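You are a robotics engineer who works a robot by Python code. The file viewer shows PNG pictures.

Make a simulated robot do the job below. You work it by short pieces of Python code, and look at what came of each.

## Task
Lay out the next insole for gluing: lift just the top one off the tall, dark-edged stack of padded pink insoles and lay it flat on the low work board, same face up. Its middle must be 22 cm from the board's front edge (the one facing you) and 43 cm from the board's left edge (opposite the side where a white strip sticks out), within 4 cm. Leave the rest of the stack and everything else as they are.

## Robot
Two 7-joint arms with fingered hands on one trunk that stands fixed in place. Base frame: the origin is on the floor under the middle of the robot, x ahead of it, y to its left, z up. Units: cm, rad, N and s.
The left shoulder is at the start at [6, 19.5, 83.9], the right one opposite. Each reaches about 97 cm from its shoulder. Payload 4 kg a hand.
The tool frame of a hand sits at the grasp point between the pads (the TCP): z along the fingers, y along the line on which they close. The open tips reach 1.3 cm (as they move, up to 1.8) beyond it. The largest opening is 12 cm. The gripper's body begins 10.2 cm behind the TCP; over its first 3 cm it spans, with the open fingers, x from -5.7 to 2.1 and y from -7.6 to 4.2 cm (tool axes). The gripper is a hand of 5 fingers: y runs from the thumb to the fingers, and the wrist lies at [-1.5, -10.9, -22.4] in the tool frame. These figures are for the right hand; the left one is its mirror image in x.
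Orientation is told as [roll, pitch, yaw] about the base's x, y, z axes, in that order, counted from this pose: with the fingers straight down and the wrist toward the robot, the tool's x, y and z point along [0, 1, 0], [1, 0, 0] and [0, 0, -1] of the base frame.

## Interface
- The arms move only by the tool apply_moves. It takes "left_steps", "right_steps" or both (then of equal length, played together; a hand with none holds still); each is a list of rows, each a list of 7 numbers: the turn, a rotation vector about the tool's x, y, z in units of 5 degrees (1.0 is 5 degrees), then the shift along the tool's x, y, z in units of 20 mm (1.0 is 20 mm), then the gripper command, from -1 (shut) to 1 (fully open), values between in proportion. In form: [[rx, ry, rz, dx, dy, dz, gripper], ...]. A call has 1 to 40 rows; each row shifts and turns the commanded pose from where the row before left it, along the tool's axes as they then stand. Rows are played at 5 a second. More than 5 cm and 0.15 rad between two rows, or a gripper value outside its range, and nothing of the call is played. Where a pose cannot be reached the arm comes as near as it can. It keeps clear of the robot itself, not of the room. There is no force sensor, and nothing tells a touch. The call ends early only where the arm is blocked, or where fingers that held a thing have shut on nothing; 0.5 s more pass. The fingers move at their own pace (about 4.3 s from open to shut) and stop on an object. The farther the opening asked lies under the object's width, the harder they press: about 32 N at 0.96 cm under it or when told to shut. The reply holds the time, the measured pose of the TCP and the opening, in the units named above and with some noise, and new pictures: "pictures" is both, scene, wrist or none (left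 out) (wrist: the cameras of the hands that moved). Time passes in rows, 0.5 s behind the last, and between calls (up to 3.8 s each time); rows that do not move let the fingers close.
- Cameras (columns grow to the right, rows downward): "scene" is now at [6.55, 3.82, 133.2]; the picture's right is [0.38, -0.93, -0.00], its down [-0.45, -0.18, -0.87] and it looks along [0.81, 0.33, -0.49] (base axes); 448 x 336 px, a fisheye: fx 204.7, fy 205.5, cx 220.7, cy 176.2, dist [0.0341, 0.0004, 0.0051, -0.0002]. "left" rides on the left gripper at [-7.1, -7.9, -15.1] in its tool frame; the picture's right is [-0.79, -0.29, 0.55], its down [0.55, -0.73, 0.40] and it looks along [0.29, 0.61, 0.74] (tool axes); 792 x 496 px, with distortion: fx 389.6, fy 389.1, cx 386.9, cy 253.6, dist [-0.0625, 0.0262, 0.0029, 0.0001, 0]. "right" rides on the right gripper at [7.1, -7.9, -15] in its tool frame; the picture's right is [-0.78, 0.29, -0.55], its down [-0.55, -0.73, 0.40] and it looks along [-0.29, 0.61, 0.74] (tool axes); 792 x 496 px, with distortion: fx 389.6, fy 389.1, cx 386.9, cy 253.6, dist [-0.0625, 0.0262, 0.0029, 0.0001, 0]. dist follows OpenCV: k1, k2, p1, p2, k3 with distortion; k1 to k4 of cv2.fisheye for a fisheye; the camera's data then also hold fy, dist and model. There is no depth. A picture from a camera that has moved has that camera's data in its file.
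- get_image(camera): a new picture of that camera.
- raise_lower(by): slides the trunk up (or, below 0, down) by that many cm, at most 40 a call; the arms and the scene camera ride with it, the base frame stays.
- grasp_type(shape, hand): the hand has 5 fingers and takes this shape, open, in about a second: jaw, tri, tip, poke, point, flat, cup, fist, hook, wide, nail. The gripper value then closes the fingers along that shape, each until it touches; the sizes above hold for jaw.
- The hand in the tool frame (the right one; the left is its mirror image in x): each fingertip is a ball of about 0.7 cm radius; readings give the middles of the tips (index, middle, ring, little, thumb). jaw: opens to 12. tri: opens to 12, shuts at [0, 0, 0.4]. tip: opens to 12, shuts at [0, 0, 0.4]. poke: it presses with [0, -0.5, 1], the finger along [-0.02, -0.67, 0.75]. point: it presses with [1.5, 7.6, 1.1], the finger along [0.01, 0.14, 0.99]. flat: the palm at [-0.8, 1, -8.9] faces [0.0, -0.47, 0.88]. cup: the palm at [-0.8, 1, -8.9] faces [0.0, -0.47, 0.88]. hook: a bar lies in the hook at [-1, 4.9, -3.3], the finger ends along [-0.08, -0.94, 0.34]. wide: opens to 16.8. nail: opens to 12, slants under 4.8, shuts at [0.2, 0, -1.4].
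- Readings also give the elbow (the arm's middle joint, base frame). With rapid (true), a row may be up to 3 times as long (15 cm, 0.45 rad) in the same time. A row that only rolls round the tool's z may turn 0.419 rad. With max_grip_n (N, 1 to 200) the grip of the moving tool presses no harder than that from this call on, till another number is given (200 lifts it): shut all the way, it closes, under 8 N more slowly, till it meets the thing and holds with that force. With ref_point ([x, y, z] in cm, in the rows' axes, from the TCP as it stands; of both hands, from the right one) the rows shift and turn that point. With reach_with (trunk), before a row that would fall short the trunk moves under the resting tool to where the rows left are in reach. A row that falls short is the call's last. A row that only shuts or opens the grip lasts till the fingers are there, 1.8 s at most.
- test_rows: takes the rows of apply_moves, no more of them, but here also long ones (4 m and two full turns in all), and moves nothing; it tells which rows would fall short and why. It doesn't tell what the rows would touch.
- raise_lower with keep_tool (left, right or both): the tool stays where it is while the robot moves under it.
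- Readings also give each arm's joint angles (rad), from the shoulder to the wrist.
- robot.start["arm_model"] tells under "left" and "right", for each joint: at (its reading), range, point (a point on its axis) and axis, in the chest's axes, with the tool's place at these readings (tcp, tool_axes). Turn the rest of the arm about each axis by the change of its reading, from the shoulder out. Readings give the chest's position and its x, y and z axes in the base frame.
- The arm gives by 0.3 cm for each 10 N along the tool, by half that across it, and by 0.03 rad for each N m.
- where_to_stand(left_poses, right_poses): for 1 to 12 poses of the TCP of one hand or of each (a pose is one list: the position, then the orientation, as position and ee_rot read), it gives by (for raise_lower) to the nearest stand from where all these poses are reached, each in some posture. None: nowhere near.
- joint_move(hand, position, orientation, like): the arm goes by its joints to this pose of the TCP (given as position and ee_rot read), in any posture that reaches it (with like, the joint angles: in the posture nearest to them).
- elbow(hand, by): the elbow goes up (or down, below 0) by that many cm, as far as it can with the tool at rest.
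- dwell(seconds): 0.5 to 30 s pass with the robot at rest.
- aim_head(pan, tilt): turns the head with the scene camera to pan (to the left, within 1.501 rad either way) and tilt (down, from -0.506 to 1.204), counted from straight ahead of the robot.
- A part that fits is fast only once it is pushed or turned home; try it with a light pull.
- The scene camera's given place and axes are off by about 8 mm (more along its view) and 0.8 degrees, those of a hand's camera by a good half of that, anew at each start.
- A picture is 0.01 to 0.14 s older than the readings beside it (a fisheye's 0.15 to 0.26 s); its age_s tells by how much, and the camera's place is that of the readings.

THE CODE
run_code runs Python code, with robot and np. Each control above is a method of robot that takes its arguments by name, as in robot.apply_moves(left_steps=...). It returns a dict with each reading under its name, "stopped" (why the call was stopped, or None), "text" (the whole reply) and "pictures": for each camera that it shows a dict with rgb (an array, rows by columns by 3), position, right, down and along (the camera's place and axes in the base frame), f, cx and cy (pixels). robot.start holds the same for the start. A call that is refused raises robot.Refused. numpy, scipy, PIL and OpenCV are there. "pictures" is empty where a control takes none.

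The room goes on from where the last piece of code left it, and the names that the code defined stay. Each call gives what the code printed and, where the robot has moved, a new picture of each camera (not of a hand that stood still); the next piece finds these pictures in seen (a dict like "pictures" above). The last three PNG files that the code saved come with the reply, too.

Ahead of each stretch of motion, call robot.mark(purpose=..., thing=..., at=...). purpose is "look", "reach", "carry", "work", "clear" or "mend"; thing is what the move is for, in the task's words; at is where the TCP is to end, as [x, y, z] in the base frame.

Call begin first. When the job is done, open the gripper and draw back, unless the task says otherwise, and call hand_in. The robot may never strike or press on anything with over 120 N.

Request:
begin()

```text
The code runs in /workdir/runs/start0.
t: 0.0
left_position: [61.45, 29.46, 72.19]
left_ee_rot: [0.0, 0.003, -0.001]
left_width: 11.97
left_shape: jaw
left_fingertips: [[-0.67, 6.72, 0.53], [1.05, 6.67, 0.47], [2.85, 6.78, 0.04], [4.35, 6.89, -1.75], [0.02, -6.71, 0.21]]
left_joint angles: [-0.164, 0.3, -0.29, 2.084, -1.056, 0.161, 0.798]
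left_elbow: [19.79, 29.46, 114.72]
right_position: [65.19, -18.27, 61.48]
right_ee_rot: [0.001, 0.0, 0.001]
right_width: 12.0
right_shape: jaw
right_fingertips: [[0.6, 6.66, 0.54], [-1.1, 6.8, 0.53], [-2.87, 6.84, -0.04], [-4.3, 6.91, -1.79], [0.0, -6.68, 0.13]]
right_joint angles: [-0.623, 0.801, -0.642, 1.854, 0.134, 0.005, 0.028]
right_elbow: [29.67, -14.05, 109.83]
trunk travel left (down, up): [-26.1, 32.9]
chest position: [0.08, 0.0, 83.87]
chest axes: [[1.0, -0.0002, -0.0021], [0.0002, 1.0, -0.0005], [0.0021, 0.0005, 1.0]]
head pan, tilt: [0.384, 0.508]
at 0 s; pictures: scene, right, left
```

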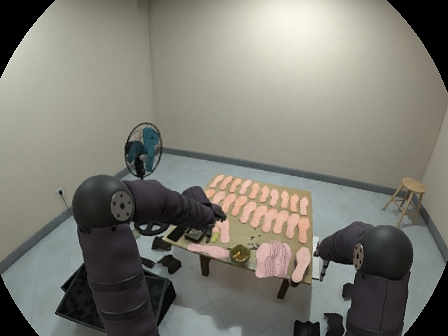

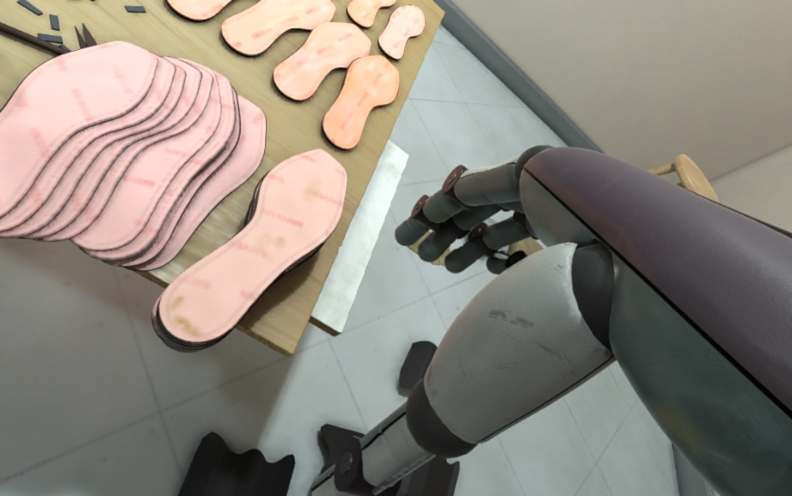

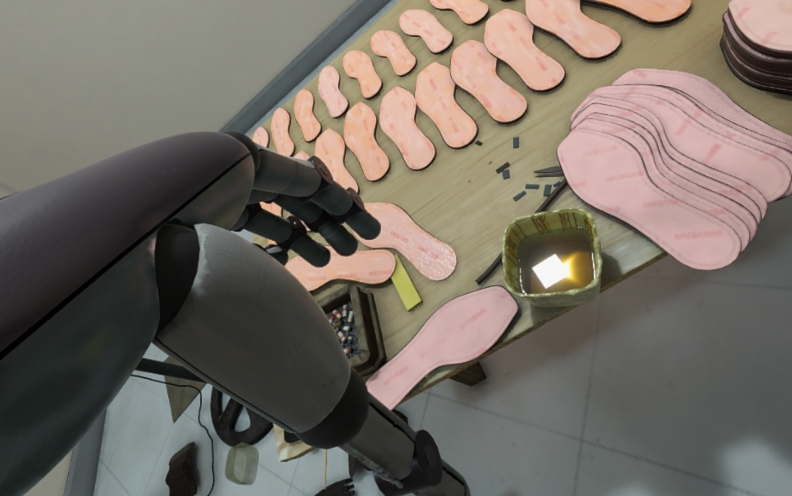

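```python
import cv2, json
from PIL import Image
S=robot.start
print({k:v for k,v in S.items() if k not in('pictures','text')})
for k,p in S['pictures'].items():
    print(k,{a:b for a,b in p.items() if a!='rgb'})
def save(rgb,name,box=None,s=2):
    im=rgb if box is None else rgb[box[1]:box[3],box[0]:box[2]]
    Image.fromarray(cv2.resize(im,None,fx=s,fy=s,interpolation=cv2.INTER_CUBIC)).save(name)
save(S['pictures']['scene']['rgb'],'a.png',(140,150,360,320),5)
save(S['pictures']['right']['rgb'],'b.png',None,2)
save(S['pictures']['left']['rgb'],'c.png',None,2)
```

```text
{'stopped': None, 't': 0.0, 'left_position': [61.45, 29.46, 72.19], 'left_ee_rot': [0.0, 0.003, -0.001], 'left_width': 11.97, 'left_shape': 'jaw', 'left_fingertips': [[-0.67, 6.72, 0.53], [1.05, 6.67, 0.47], [2.85, 6.78, 0.04], [4.35, 6.89, -1.75], [0.02, -6.71, 0.21]], 'left_joint angles': [-0.164, 0.3, -0.29, 2.084, -1.056, 0.161, 0.798], 'left_elbow': [19.79, 29.46, 114.72], 'right_position': [65.19, -18.27, 61.48], 'right_ee_rot': [0.001, 0.0, 0.001], 'right_width': 12.0, 'right_shape': 'jaw', 'right_fingertips': [[0.6, 6.66, 0.54], [-1.1, 6.8, 0.53], [-2.87, 6.84, -0.04], [-4.3, 6.91, -1.79], [0.0, -6.68, 0.13]], 'right_joint angles': [-0.623, 0.801, -0.642, 1.854, 0.134, 0.005, 0.028], 'right_elbow': [29.67, -14.05, 109.83], 'trunk travel left (down, up)': [-26.1, 32.9], 'chest position': [0.08, 0.0, 83.87], 'chest axes': [[1.0, -0.0002, -0.0021], [0.0002, 1.0, -0.0005], [0.0021, 0.0005, 1.0]], 'head pan, tilt': [0.384, 0.508], 'arm_model': {'left': {'at': [-0.16406, 0.29985, -0.2906, 2.0848, -1.05523, 0.16022, 0.79709], 'range': [[-2.25147, 2.25147], [-1.46608, 2.05949], [-2.56563, 2.56563], [0.03491, 2.56563], [-2.86234, 2.86234], [-2.00713, 2.00713], [-3.00197, 3.00197]], 'point': [[5.85, 13.73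, -15.56], [5.82, 19.42, 0.05], [8.88, 22.4, 9.72], [19.6, 29.45, 31.11], [30.06, 29.14, 25.4], [50.25, 30.93, 10.91], [54.48, 30.93, 5.34]], 'axis': [[-0.002, 0.3424, 0.9396], [0.1641, 0.9269, -0.3375], [-0.2894, -0.2818, -0.9148], [-0.1129, 0.9591, -0.2597], [-0.6855, 0.114, 0.7191], [0.5701, 0.6984, 0.4327], [-0.6045, -0.0001, 0.7967]], 'slides': [False, False, False, False, False, False, False], 'tcp': [61.18, 29.43, -11.42], 'tool_axes': [[0.0003, 1.0, 0.0004], [1.0, -0.0003, 0.0033], [0.0033, 0.0004, -1.0]]}, 'right': {'at': [-0.62221, 0.80128, -0.64228, 1.85371, 0.13422, 0.00541, 0.02758], 'range': [[-2.25147, 2.25147], [-1.46608, 2.05949], [-2.56563, 2.56563], [0.03491, 2.56563], [-2.86234, 2.86234], [-2.00713, 2.00713], [-3.00197, 3.00197]], 'point': [[5.85, -13.8, -15.58], [5.82, -19.51, 0.03], [11.97, -17.88, 8.47], [29.35, -13.9, 25.93], [39.19, -13.29, 19.21], [53.97, -19.77, 0.23], [58.2, -19.76, -5.34]], 'axis': [[0.002, 0.3434, -0.9392], [-0.5835, 0.7632, 0.2778], [0.5819, 0.1542, 0.7985], [-0.1278, 0.987, -0.0975], [0.6088, 0.0005, -0.7933], [-0.0218, 0.9996, -0.0162], [0.6045, 0.0003, -0.7966]], 'slides': [False, False, False, False, False, False, False], 'tcp': [64.91, -18.26, -22.1], 'tool_axes': [[0.0002, 1.0, 0.0005], [1.0, -0.0002, 0.0033], [0.0033, 0.0005, -1.0]]}}}
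scene {'position': array([  6.55,   3.82, 133.2 ]), 'right': array([ 3.752e-01, -9.270e-01, -3.000e-04]), 'down': array([-0.4534, -0.1832, -0.8723]), 'along': array([ 0.8085,  0.3274, -0.489 ]), 'f': 204.7, 'cx': 220.7, 'cy': 176.2, 'fy': 205.5, 'dist': array([ 0.0341,  0.0004,  0.0051, -0.0002]), 'model': 'fisheye', 'age_s': 0.232}
right {'position': array([ 57.33, -11.07,  76.52]), 'right': array([ 0.2906, -0.7847,  0.5476]), 'down': array([-0.7357, -0.5491, -0.3964]), 'along': array([ 0.6117, -0.2877, -0.7369]), 'f': 389.6, 'cx': 386.9, 'cy': 253.6, 'fy': 389.1, 'dist': array([-0.0625,  0.0262,  0.0029,  0.0001,  0.    ]), 'model': 'radial', 'age_s': 0.017}
left {'position': array([53.52, 22.49, 87.28]), 'right': array([-0.2932, -0.7851, -0.5455]), 'down': array([-0.7348,  0.5502, -0.3968]), 'along': array([ 0.6117,  0.2845, -0.7382]), 'f': 389.6, 'cx': 386.9, 'cy': 253.6, 'fy': 389.1, 'dist': array([-0.0625,  0.0262,  0.0029,  0.0001,  0.    ]), 'model': 'radial', 'age_s': 0.043}
at 0 s; pictures: a.png, b.png, c.png
```

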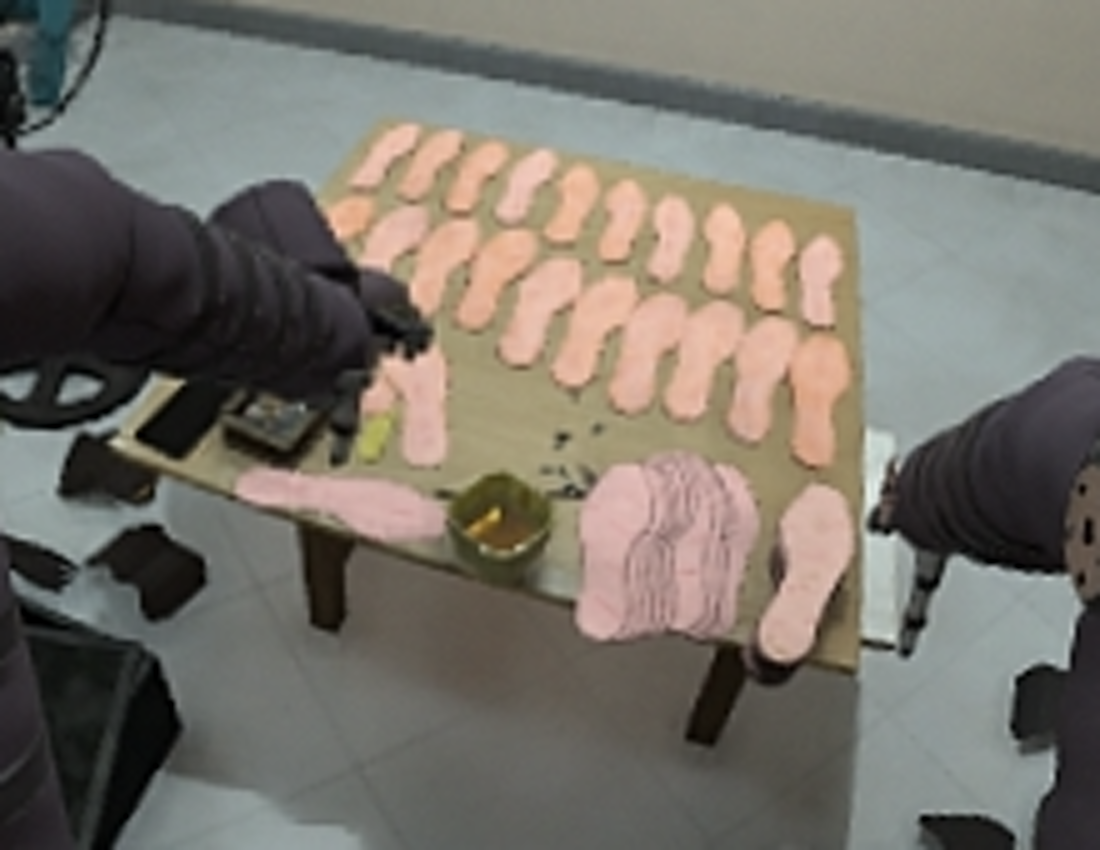

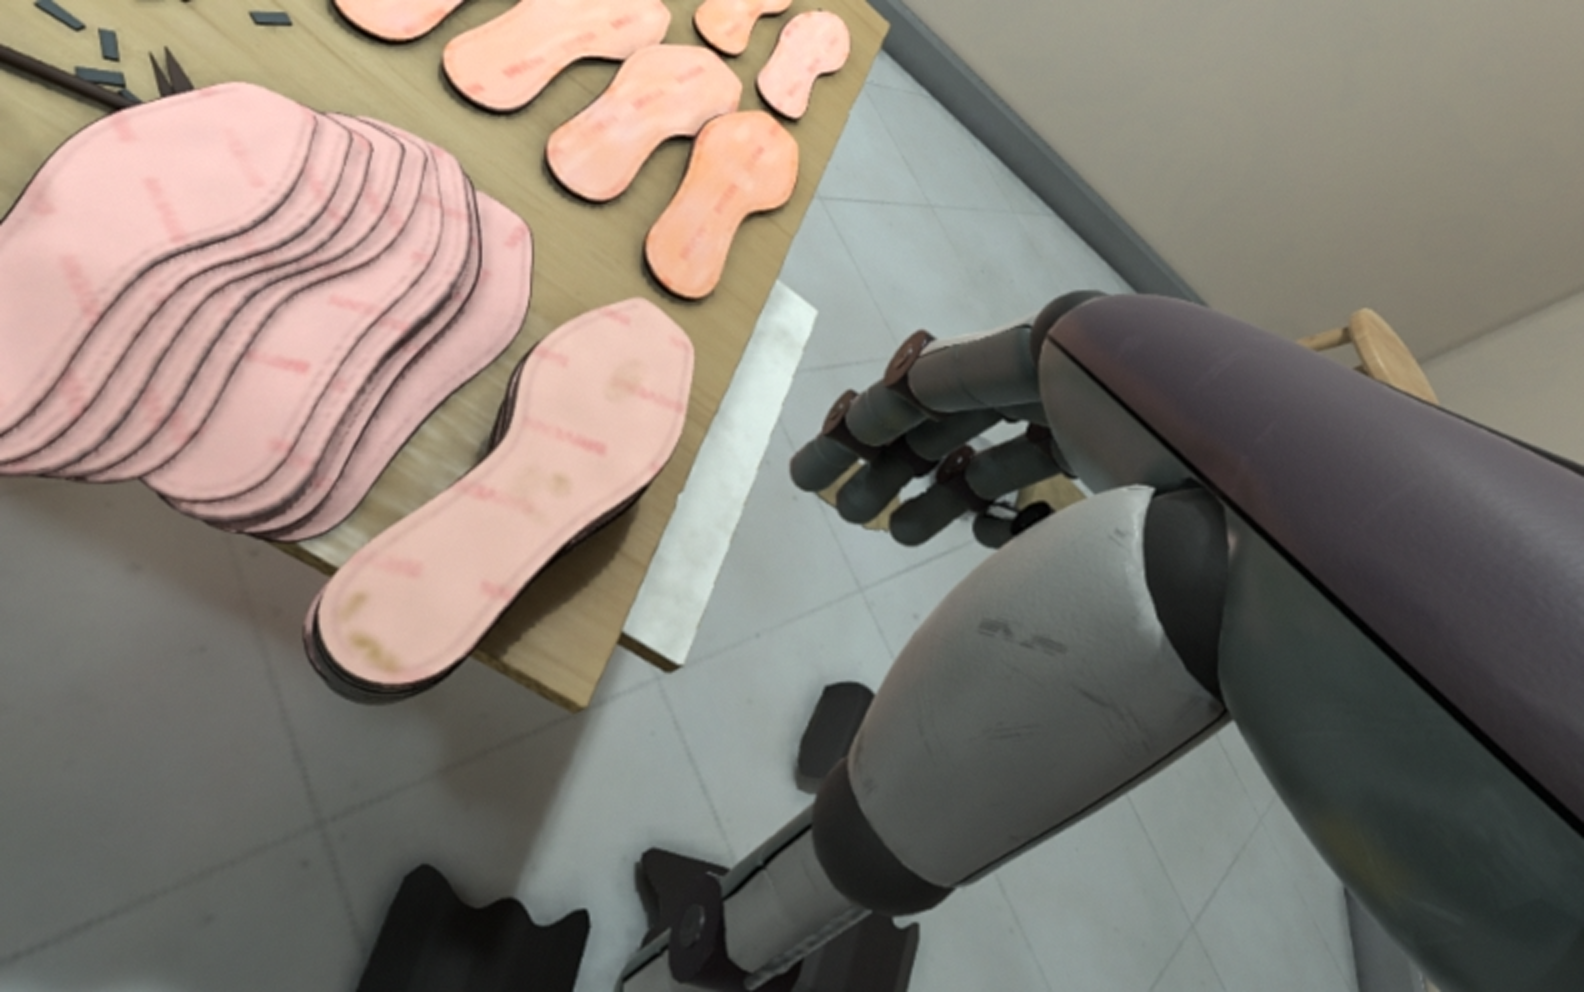

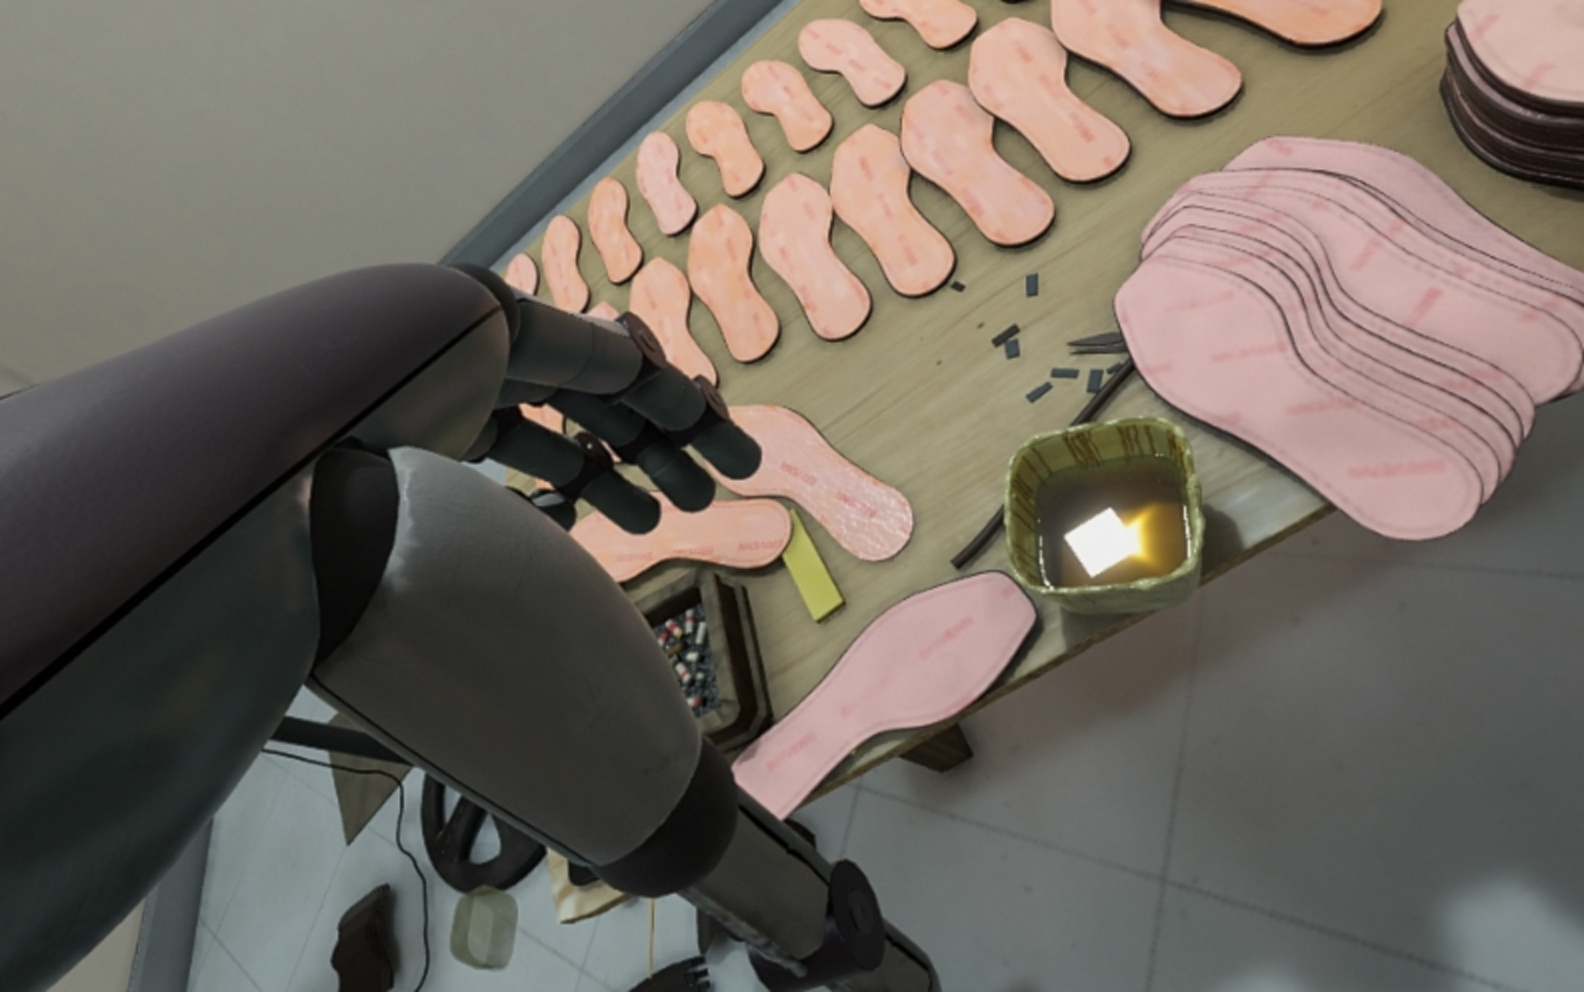

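```python
def Kd(p):
    return np.array([[p['f'],0,p['cx']],[0,p['fy'],p['cy']],[0,0,1.]]),np.array(p['dist'],float)
def Rc(p): return np.stack([p['right'],p['down'],p['along']],1).astype(float)
def ray(p,uv):
    K,D=Kd(p); uv=np.array(uv,float).reshape(-1,1,2)
    n=cv2.fisheye.undistortPoints(uv,K,D) if p['model']=='fisheye' else cv2.undistortPoints(uv,K,D)
    n=n.reshape(-1,2); d=np.c_[n,np.ones(len(n))]@Rc(p).T
    return (d/np.linalg.norm(d,axis=1,keepdims=True))
def proj(p,X):
    K,D=Kd(p); X=(np.array(X,float).reshape(-1,3)-p['position'])@Rc(p)
    if p['model']=='fisheye': u,_=cv2.fisheye.projectPoints(X.reshape(-1,1,3),np.zeros(3),np.zeros(3),K,D)
    else: u,_=cv2.projectPoints(X.reshape(-1,1,3),np.zeros(3),np.zeros(3),K,D)
    return u.reshape(-1,2)
def onz(p,uv,z):
    d=ray(p,uv); o=np.array(p['position']); return o+d*((z-o[2])/d[:,2:3])
def tri(*obs):
    A=np.zeros((3,3));b=np.zeros(3)
    L=[]
    for p,uv in obs:
        d=ray(p,uv)[0];M=np.eye(3)-np.outer(d,d);A+=M;b+=M@p['position'];L.append((M,p['position']))
    X=np.linalg.solve(A,b)
    return X.round(2),[round(float(np.linalg.norm(M@(X-o))),2) for M,o in L]
def avg(cam,n=6):
    ps=[robot.get_image(camera=cam)['pictures'][cam] for _ in range(n)]
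    p=dict(ps[0]); p['rgb']=np.mean([q['rgb'].astype(float) for q in ps],0).round().astype(np.uint8)
    for k in('position','right','down','along'): p[k]=np.mean([q[k] for q in ps],0)
    return p
sc0,r0,l0=avg('scene',10),avg('right'),avg('left')
np.set_printoptions(precision=2,suppress=True)
h=lambda x,y:((x+.5)/2-.5,(y+.5)/2-.5)
s5=lambda x,y:((x+.5)/5-.5+140,(y+.5)/5-.5+150)
print('scrap',tri((r0,h(271,18)),(l0,h(1032,285))))
print('scrap2',tri((r0,h(108,44)),(l0,h(1065,373))))
print('scrap3',tri((r0,h(60,15)),(l0,h(1039,392))))
print('scis',tri((r0,h(167,47)),(l0,h(1068,343))))
print('FR',tri((r0,h(586,707)),(sc0,s5(860,668))))
print('BR',tri((r0,h(889,25)),(sc0,s5(855,210))))
print('toe',tri((r0,h(640,298)),(sc0,s5(826,484))))
save(sc0['rgb'],'a.png',(140,150,360,320),5)
save(r0['rgb'],'b.png',(130,120,420,380),4)
save(l0['rgb'],'c.png',(660,0,792,130),7)
```

```text
scrap (array([95.62, 14.48, 40.61]), [0.01, 0.01])
scrap2 (array([87.2 , 16.71, 40.57]), [0.01, 0.01])
scrap3 (array([87.12, 18.85, 40.46]), [0.03, 0.03])
scis (array([89.07, 15.29, 40.77]), [0.02, 0.02])
FR (array([ 67.94, -18.35,  47.21]), [0.1, 0.1])
BR (array([171.63, -16.94,  35.81]), [0.2, 0.2])
toe (array([ 85.16, -11.44,  51.92]), [1.39, 1.39])
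at 0 s; pictures: a.png, b.png, c.png
```

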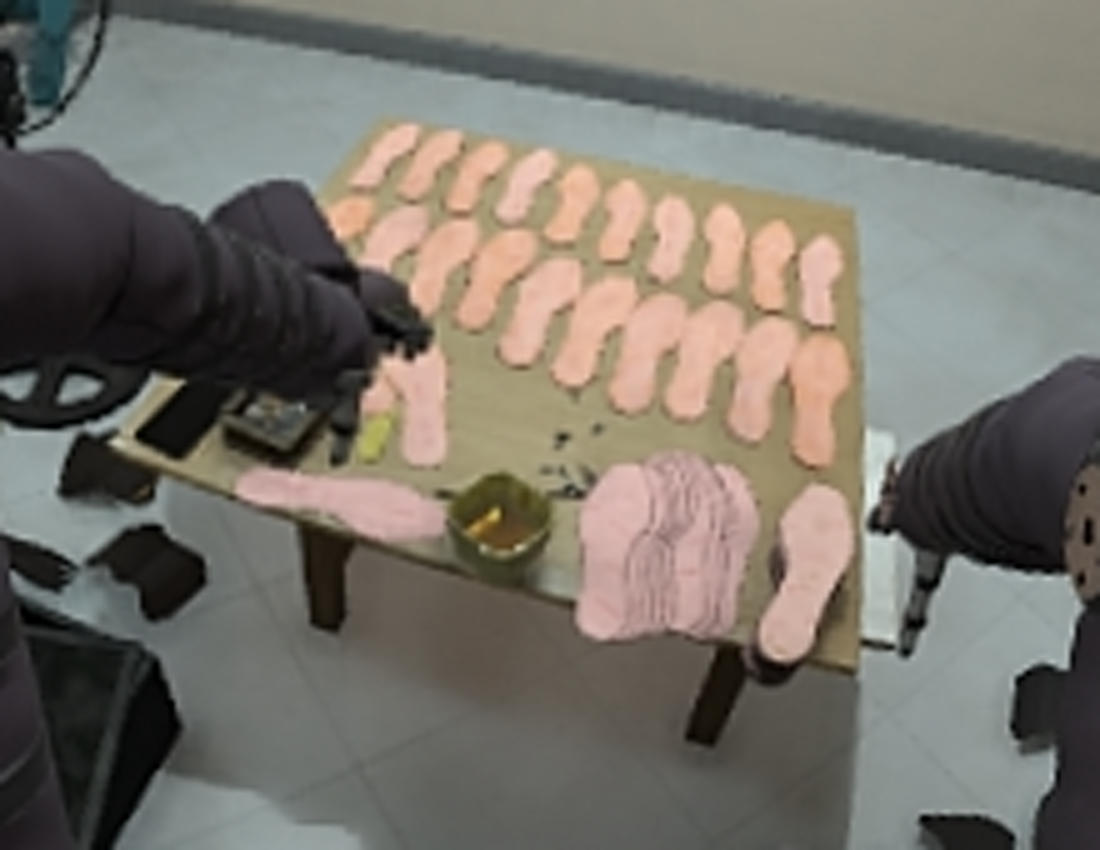

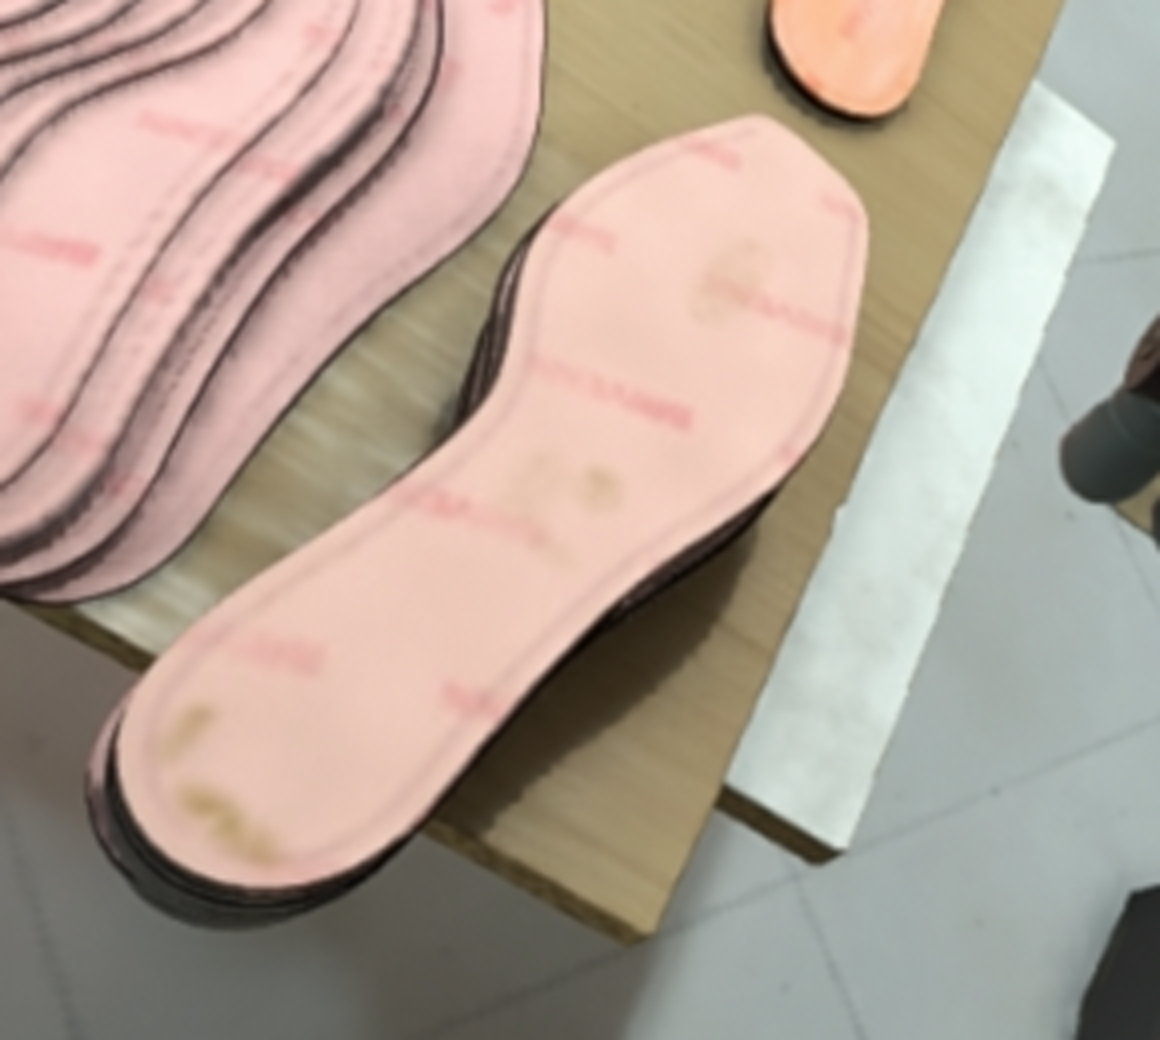

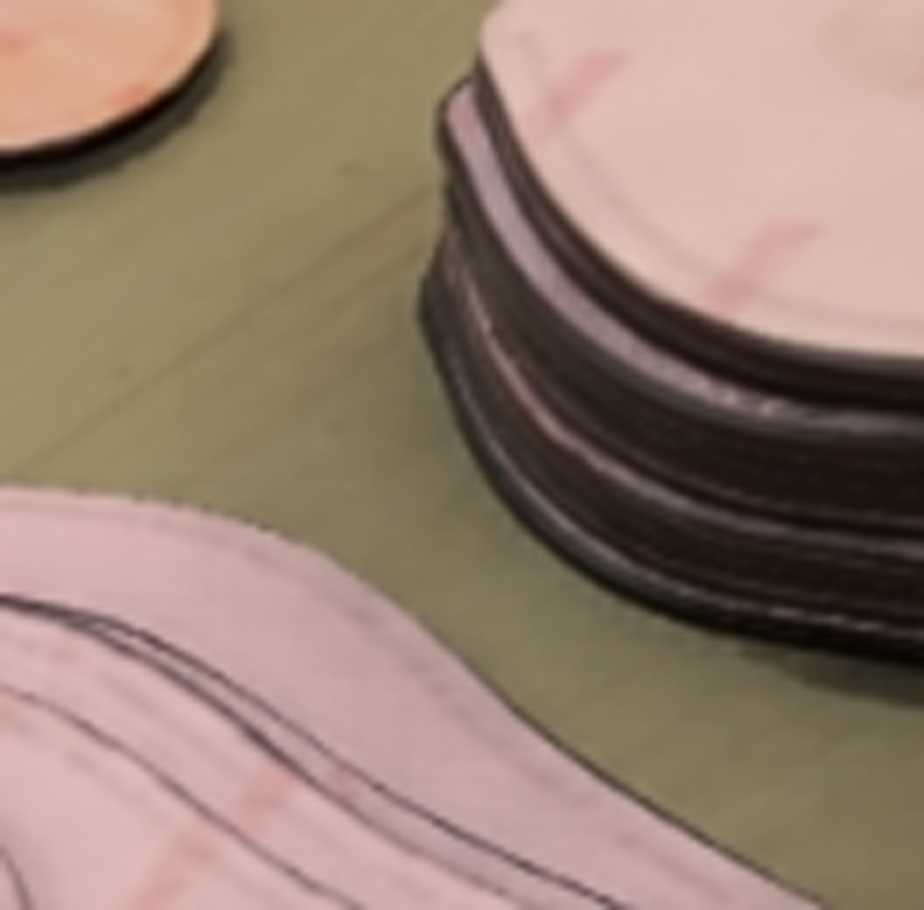

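```python
rb=lambda x,y:((x+.5)/4-.5+130,(y+.5)/4-.5+120)
lb=lambda x,y:((x+.5)/7-.5+660,(y+.5)/7-.5)
print(tri((r0,rb(738,160)),(l0,lb(618,57))))
print(tri((r0,rb(612,243)),(l0,lb(797,229))))
print(tri((r0,rb(762,116)),(l0,lb(482,42))))
def ortho(p,z,xr,yr,res,grid=10):
    xs=np.arange(xr[1],xr[0],-res); ys=np.arange(yr[1],yr[0],-res)
    X,Y=np.meshgrid(xs,ys,indexing='ij')
    P=np.c_[X.ravel(),Y.ravel(),np.full(X.size,z)]
    uv=proj(p,P).astype(np.float32)
    C=(P-p['position'])@Rc(p)
    if p['model']!='fisheye':
        bad=(C[:,2]<=0)|(np.hypot(C[:,0],C[:,1])/np.maximum(C[:,2],1e-6)>1.5); uv[bad]=-10
    uv=uv.reshape(*X.shape,2)
    im=cv2.remap(p['rgb'],uv[...,0],uv[...,1],cv2.INTER_CUBIC).copy()
    ov=im.copy()
    for x in range(int(np.ceil(xr[0]/grid)*grid),int(xr[1])+1,grid):
        r=int(round((xr[1]-x)/res)); cv2.line(ov,(0,r),(im.shape[1],r),(0,255,255),1); cv2.putText(im,str(x),(2,r-2),0,.45,(0,0,255),1);cv2.putText(ov,str(x),(2,r-2),0,.45,(0,0,255),1)
    for y in range(int(np.ceil(yr[0]/grid)*grid),int(yr[1])+1,grid):
        c=int(round((yr[1]-y)/res)); cv2.line(ov,(c,0),(c,im.shape[0]),(0,255,255),1); cv2.putText(im,str(y),(c+2,12),0,.45,(0,0,255),1);cv2.putText(ov,str(y),(c+2,12),0,.45,(0,0,255),1)
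    return cv2.addWeighted(im,.7,ov,.3,0)
for p,n in((sc0,'a'),(r0,'b'),(l0,'c')):
    Image.fromarray(ortho(p,40.4,(55,175),(-30,90),.11)).save(n+'.png')
```

```text
(array([ 86.48, -11.31,  46.95]), [0.1, 0.1])
(array([ 82.  , -10.03,  46.78]), [0.05, 0.05])
(array([ 88.68, -11.16,  46.57]), [0.13, 0.13])
at 0 s; pictures: a.png, b.png, c.png
```

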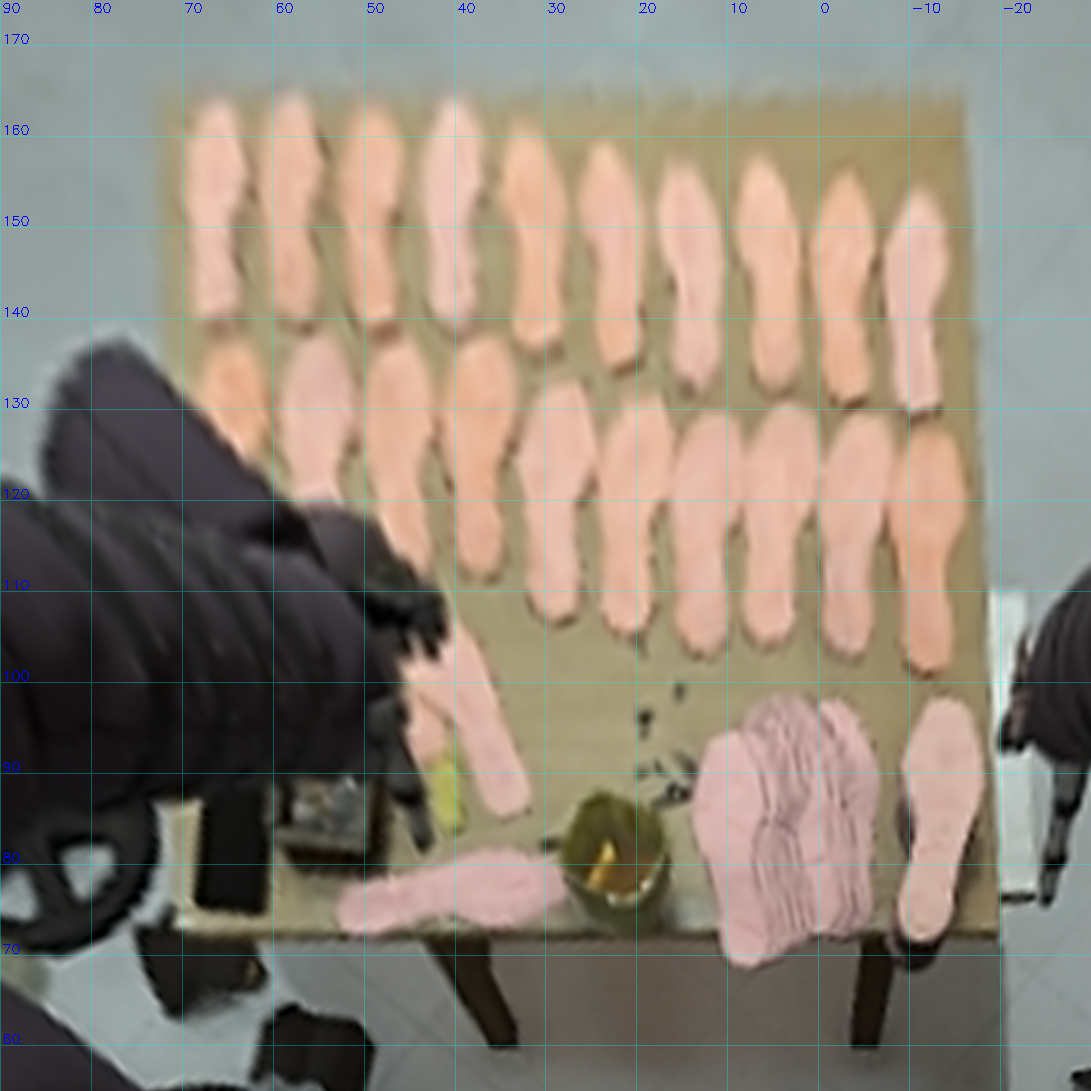

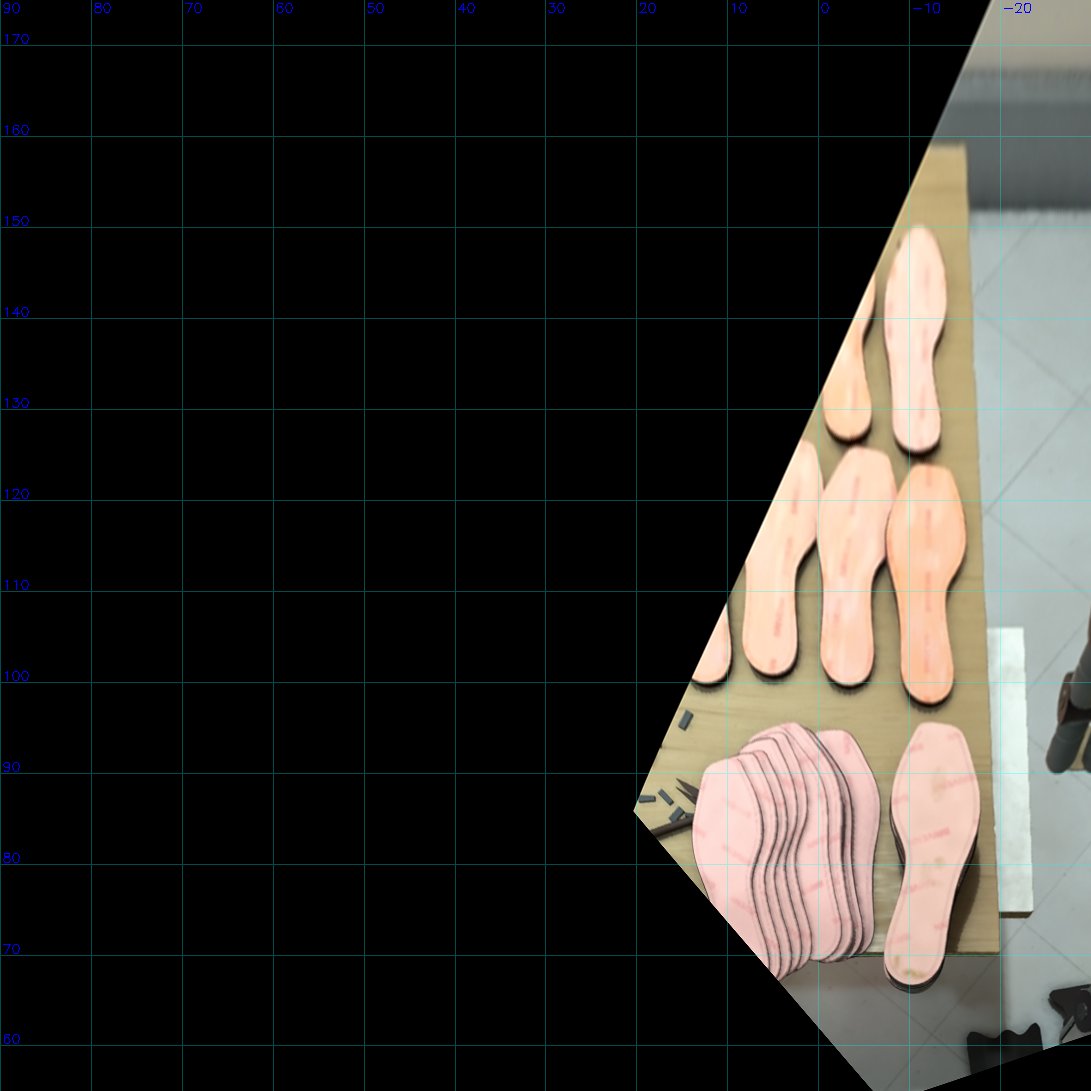

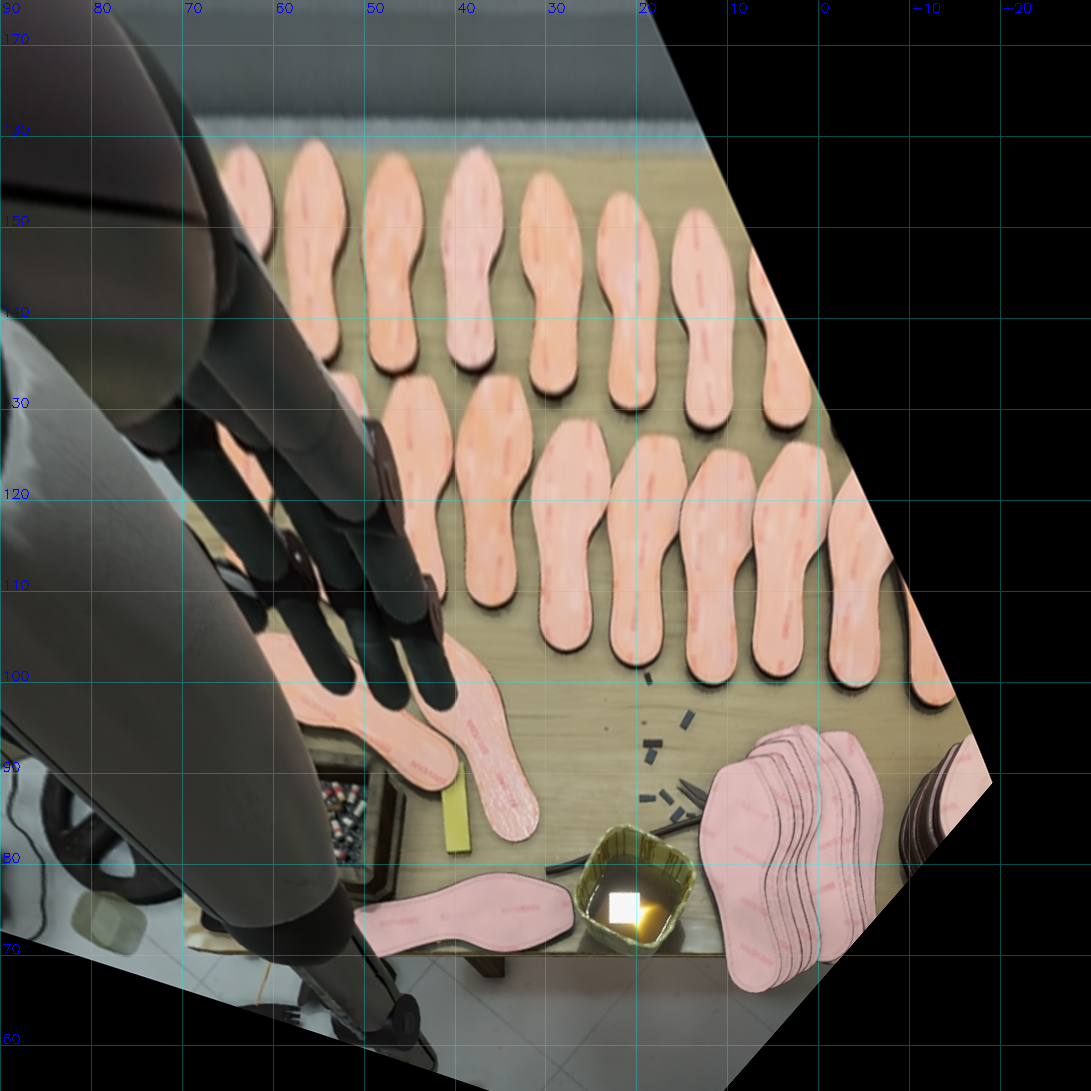

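```python
Image.fromarray(ortho(r0,46.8,(60,94),(-22,-2),.035,2)).save('a.png')
Image.fromarray(ortho(l0,40.6,(66,114),(8,50),.045,5)).save('b.png')
save(l0['rgb'],'c.png',(240,400,340,480),9)
```

```text
at 0 s; pictures: a.png, b.png, c.png
```

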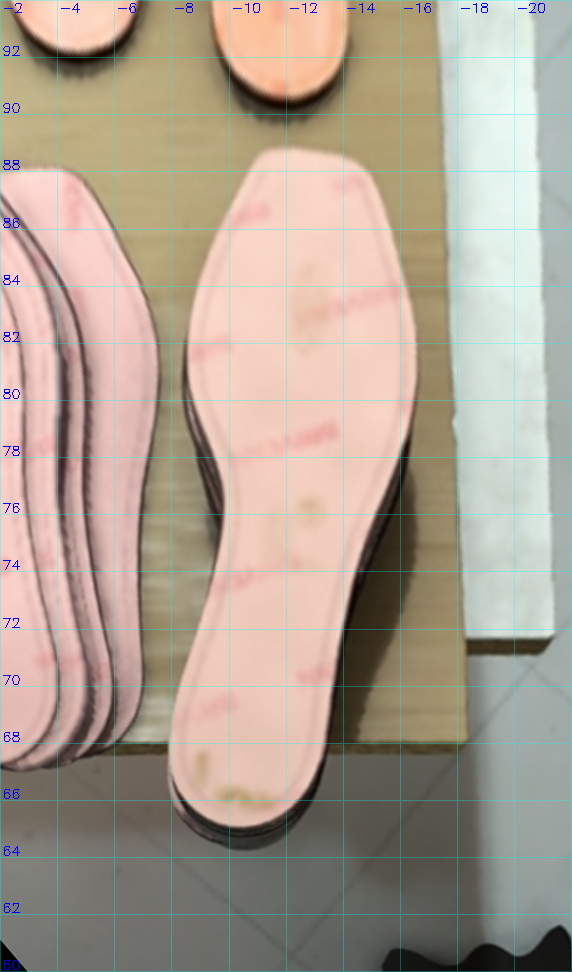

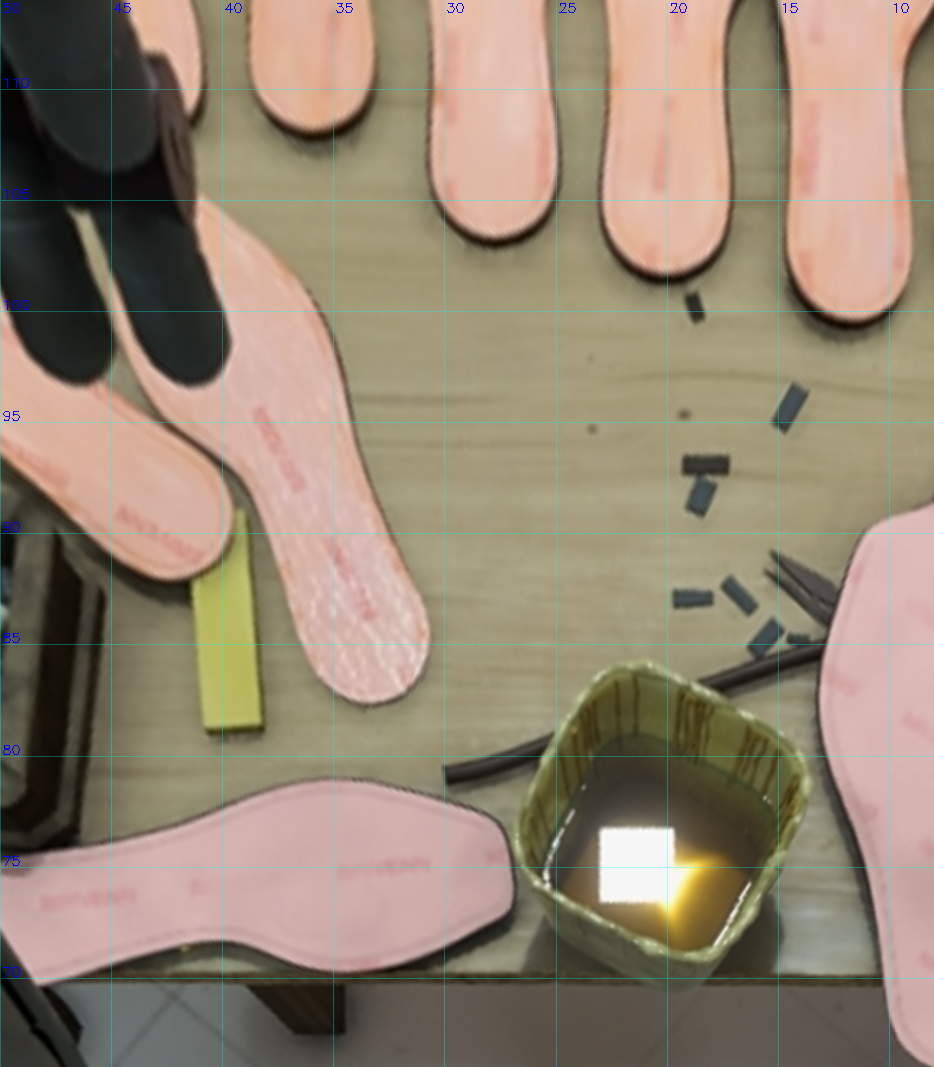

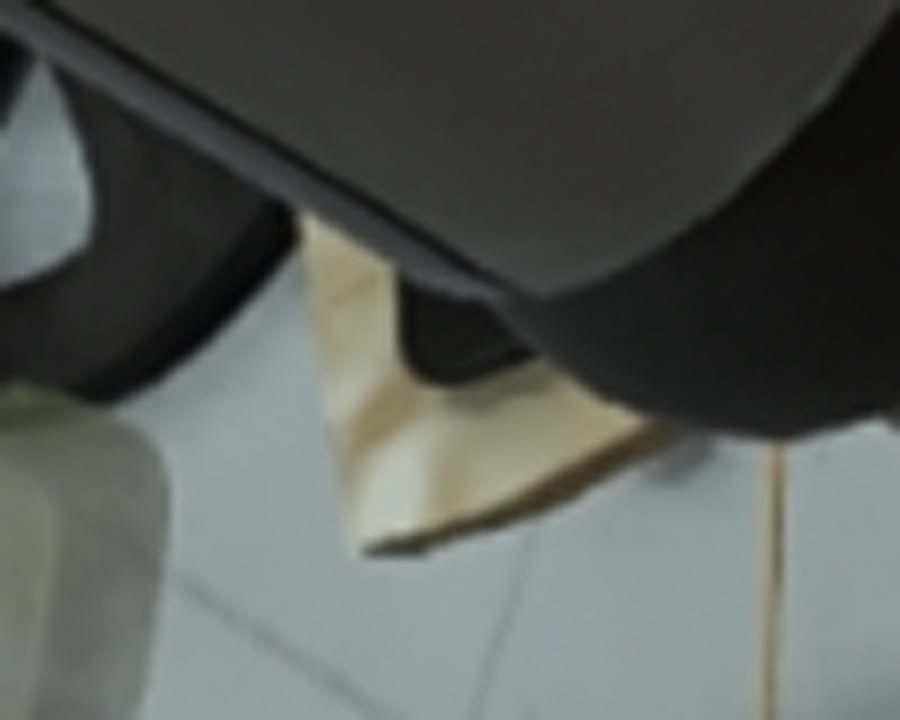

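```python
from scipy import ndimage as ndi
def ortho0(p,z,xr,yr,res):
    xs=np.arange(xr[1],xr[0],-res); ys=np.arange(yr[1],yr[0],-res)
    X,Y=np.meshgrid(xs,ys,indexing='ij')
    uv=proj(p,np.c_[X.ravel(),Y.ravel(),np.full(X.size,z)]).astype(np.float32).reshape(*X.shape,2)
    return cv2.remap(p['rgb'],uv[...,0],uv[...,1],cv2.INTER_CUBIC)
im=ortho0(r0,46.8,(60,94),(-22,-2),.05).astype(int)
m=(im[...,0]>195)&(im[...,0]-im[...,1]>15)
lab,_=ndi.label(ndi.binary_opening(m,iterations=2)); m=ndi.binary_fill_holes(lab==lab[int(14/.05),int(10/.05)])
c=max(cv2.findContours(m.astype(np.uint8),cv2.RETR_EXTERNAL,cv2.CHAIN_APPROX_NONE)[0],key=len)[:,0]
outl=np.c_[94-c[:,1]*.05,-2-c[:,0]*.05]
rr,cc=np.nonzero(m); cen=np.array([94-rr.mean()*.05,-2-cc.mean()*.05]); print('centroid',cen,'bbox',outl.min(0),outl.max(0))
for x in np.arange(68,80,1.):
    row=np.nonzero(m[int(round((94-x)/.05))])[0]; print(x,round(-2-row.min()*.05,2),round(-2-row.max()*.05,2),round(np.ptp(row)*.05,2))
print('FL corner',onz(l0,[(240+360/9-.5,400+548/9-.5),(240+298/9-.5,400+215/9-.5)],40.4))
im=ortho0(l0,40.6,(66,114),(8,50),.045); ii=im.astype(int)
ob=((ii[...,0]-ii[...,1]>25)&(ii[...,0]>180))|(ii.sum(2)<270)
ob=ndi.binary_opening(ndi.binary_closing(ob,iterations=4),iterations=3)
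ob=ob.astype(np.uint8)
ob[650:1000,510:815]=0
cv2.line(ob,(447,774),(552,744),1,20);cv2.line(ob,(552,744),(705,686),1,20);cv2.line(ob,(705,686),(820,652),1,20)
bowl=np.array([(640,662),(600,675),(560,730),(518,830),(525,880),(600,940),(690,965),(740,925),(808,790),(790,735),(700,690)],float)
bw=np.c_[114-bowl[:,1]*.045,50-bowl[:,0]*.045]; bw=l0['position'][:2]+(bw-l0['position'][:2])*(87.3-45.5)/(87.3-40.6)
cv2.fillPoly(ob,[np.c_[(50-bw[:,1])/.045,(114-bw[:,0])/.045].astype(np.int32)],1)
ob=ndi.binary_fill_holes(ob) if False else ob>0
sd=(ndi.distance_transform_edt(~ob)-ndi.distance_transform_edt(ob))*.045
mid=np.array([76.9,-12.0])
def R2(a): a=np.radians(a); return np.array([[np.cos(a),-np.sin(a)],[np.sin(a),np.cos(a)]])
res=[]
for a in range(-30,51,2):
    o=(outl[::6]-mid)@R2(a).T; best=(-9,)
    for x in np.arange(90,95.1,.2):
        for y in np.arange(24,29.6,.2):
            q=o+[x,y]; v=sd[((114-q[:,0])/.045).astype(int),((50-q[:,1])/.045).astype(int)].min()
            if v>best[0]: best=(v,a,x,y)
    res.append(best); print(np.round(best,2))
b=max(res); q=(outl-mid)@R2(b[1]).T+b[2:]
v=im.copy(); v[ob]=v[ob]*.7; cv2.polylines(v,[np.c_[(50-q[:,1])/.045,(114-q[:,0])/.045].astype(np.int32)],True,(0,0,255),2)
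Image.fromarray(v).save('a.png')
```

```text
centroid [ 77.71 -12.07] bbox [ 65.15 -16.5 ] [88.85 -7.95]
68.0 -7.95 -13.25 5.3
69.0 -8.05 -13.4 5.35
70.0 -8.3 -13.55 5.25
71.0 -8.65 -13.7 5.05
72.0 -8.95 -13.9 4.95
73.0 -9.25 -14.1 4.85
74.0 -9.55 -14.35 4.8
75.0 -9.75 -14.7 4.95
76.0 -9.9 -15.05 5.15
77.0 -9.85 -15.5 5.65
78.0 -9.55 -15.85 6.3
79.0 -9.15 -16.2 7.05
FL corner [[70.98 69.49 40.4 ]
 [76.9  69.97 40.4 ]]
[ -0.41 -30.    90.6   24.  ]
[ -0.45 -28.    90.6   24.2 ]
[ -0.36 -26.    90.    24.  ]
[ -0.37 -24.    90.    24.2 ]
[ -0.39 -22.    90.    24.6 ]
[ -0.34 -20.    90.2   24.8 ]
[ -0.34 -18.    90.4   25.2 ]
[ -0.38 -16.    90.4   25.6 ]
[ -0.35 -14.    90.6   25.8 ]
[ -0.32 -12.    90.8   26.  ]
[ -0.27 -10.    91.    26.2 ]
[-0.2 -8.  91.2 26.2]
[-0.13 -6.   91.6  26.4 ]
[-0.23 -4.   91.6  26.  ]
[-0.32 -2.   91.8  25.6 ]
[-0.36  0.   90.   26.8 ]
[-0.37  2.   90.   26.8 ]
[-0.36  4.   90.   27.2 ]
[-0.37  6.   90.   28.  ]
[-0.36  8.   90.   28.2 ]
[-0.34 10.   90.   28.2 ]
[-0.36 12.   90.2  28.6 ]
[-0.26 14.   91.8  29.  ]
[-0.13 16.   92.   29.  ]
[ 0.13 18.   92.2  29.2 ]
[ 0.16 20.   92.4  29.  ]
[ 0.19 22.   92.8  29.  ]
[ 0.22 24.   92.6  28.6 ]
[ 0.3 26.  92.8 28.4]
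[ 0.32 28.   93.   28.2 ]
[ 0.36 30.   93.   28.  ]
[ 0.41 32.   93.2  27.8 ]
[ 0.48 34.   93.4  27.6 ]
[ 0.48 36.   93.4  27.2 ]
[ 0.48 38.   93.6  27.  ]
[ 0.38 40.   94.   27.2 ]
[ 0.22 42.   94.6  27.4 ]
[ 0.2 44.  93.6 25.2]
[ 0.29 46.   93.8  25.6 ]
[ 0.28 48.   93.4  25.8 ]
[ 0.19 50.   94.8  26.2 ]
at 0 s; pictures: a.png
```

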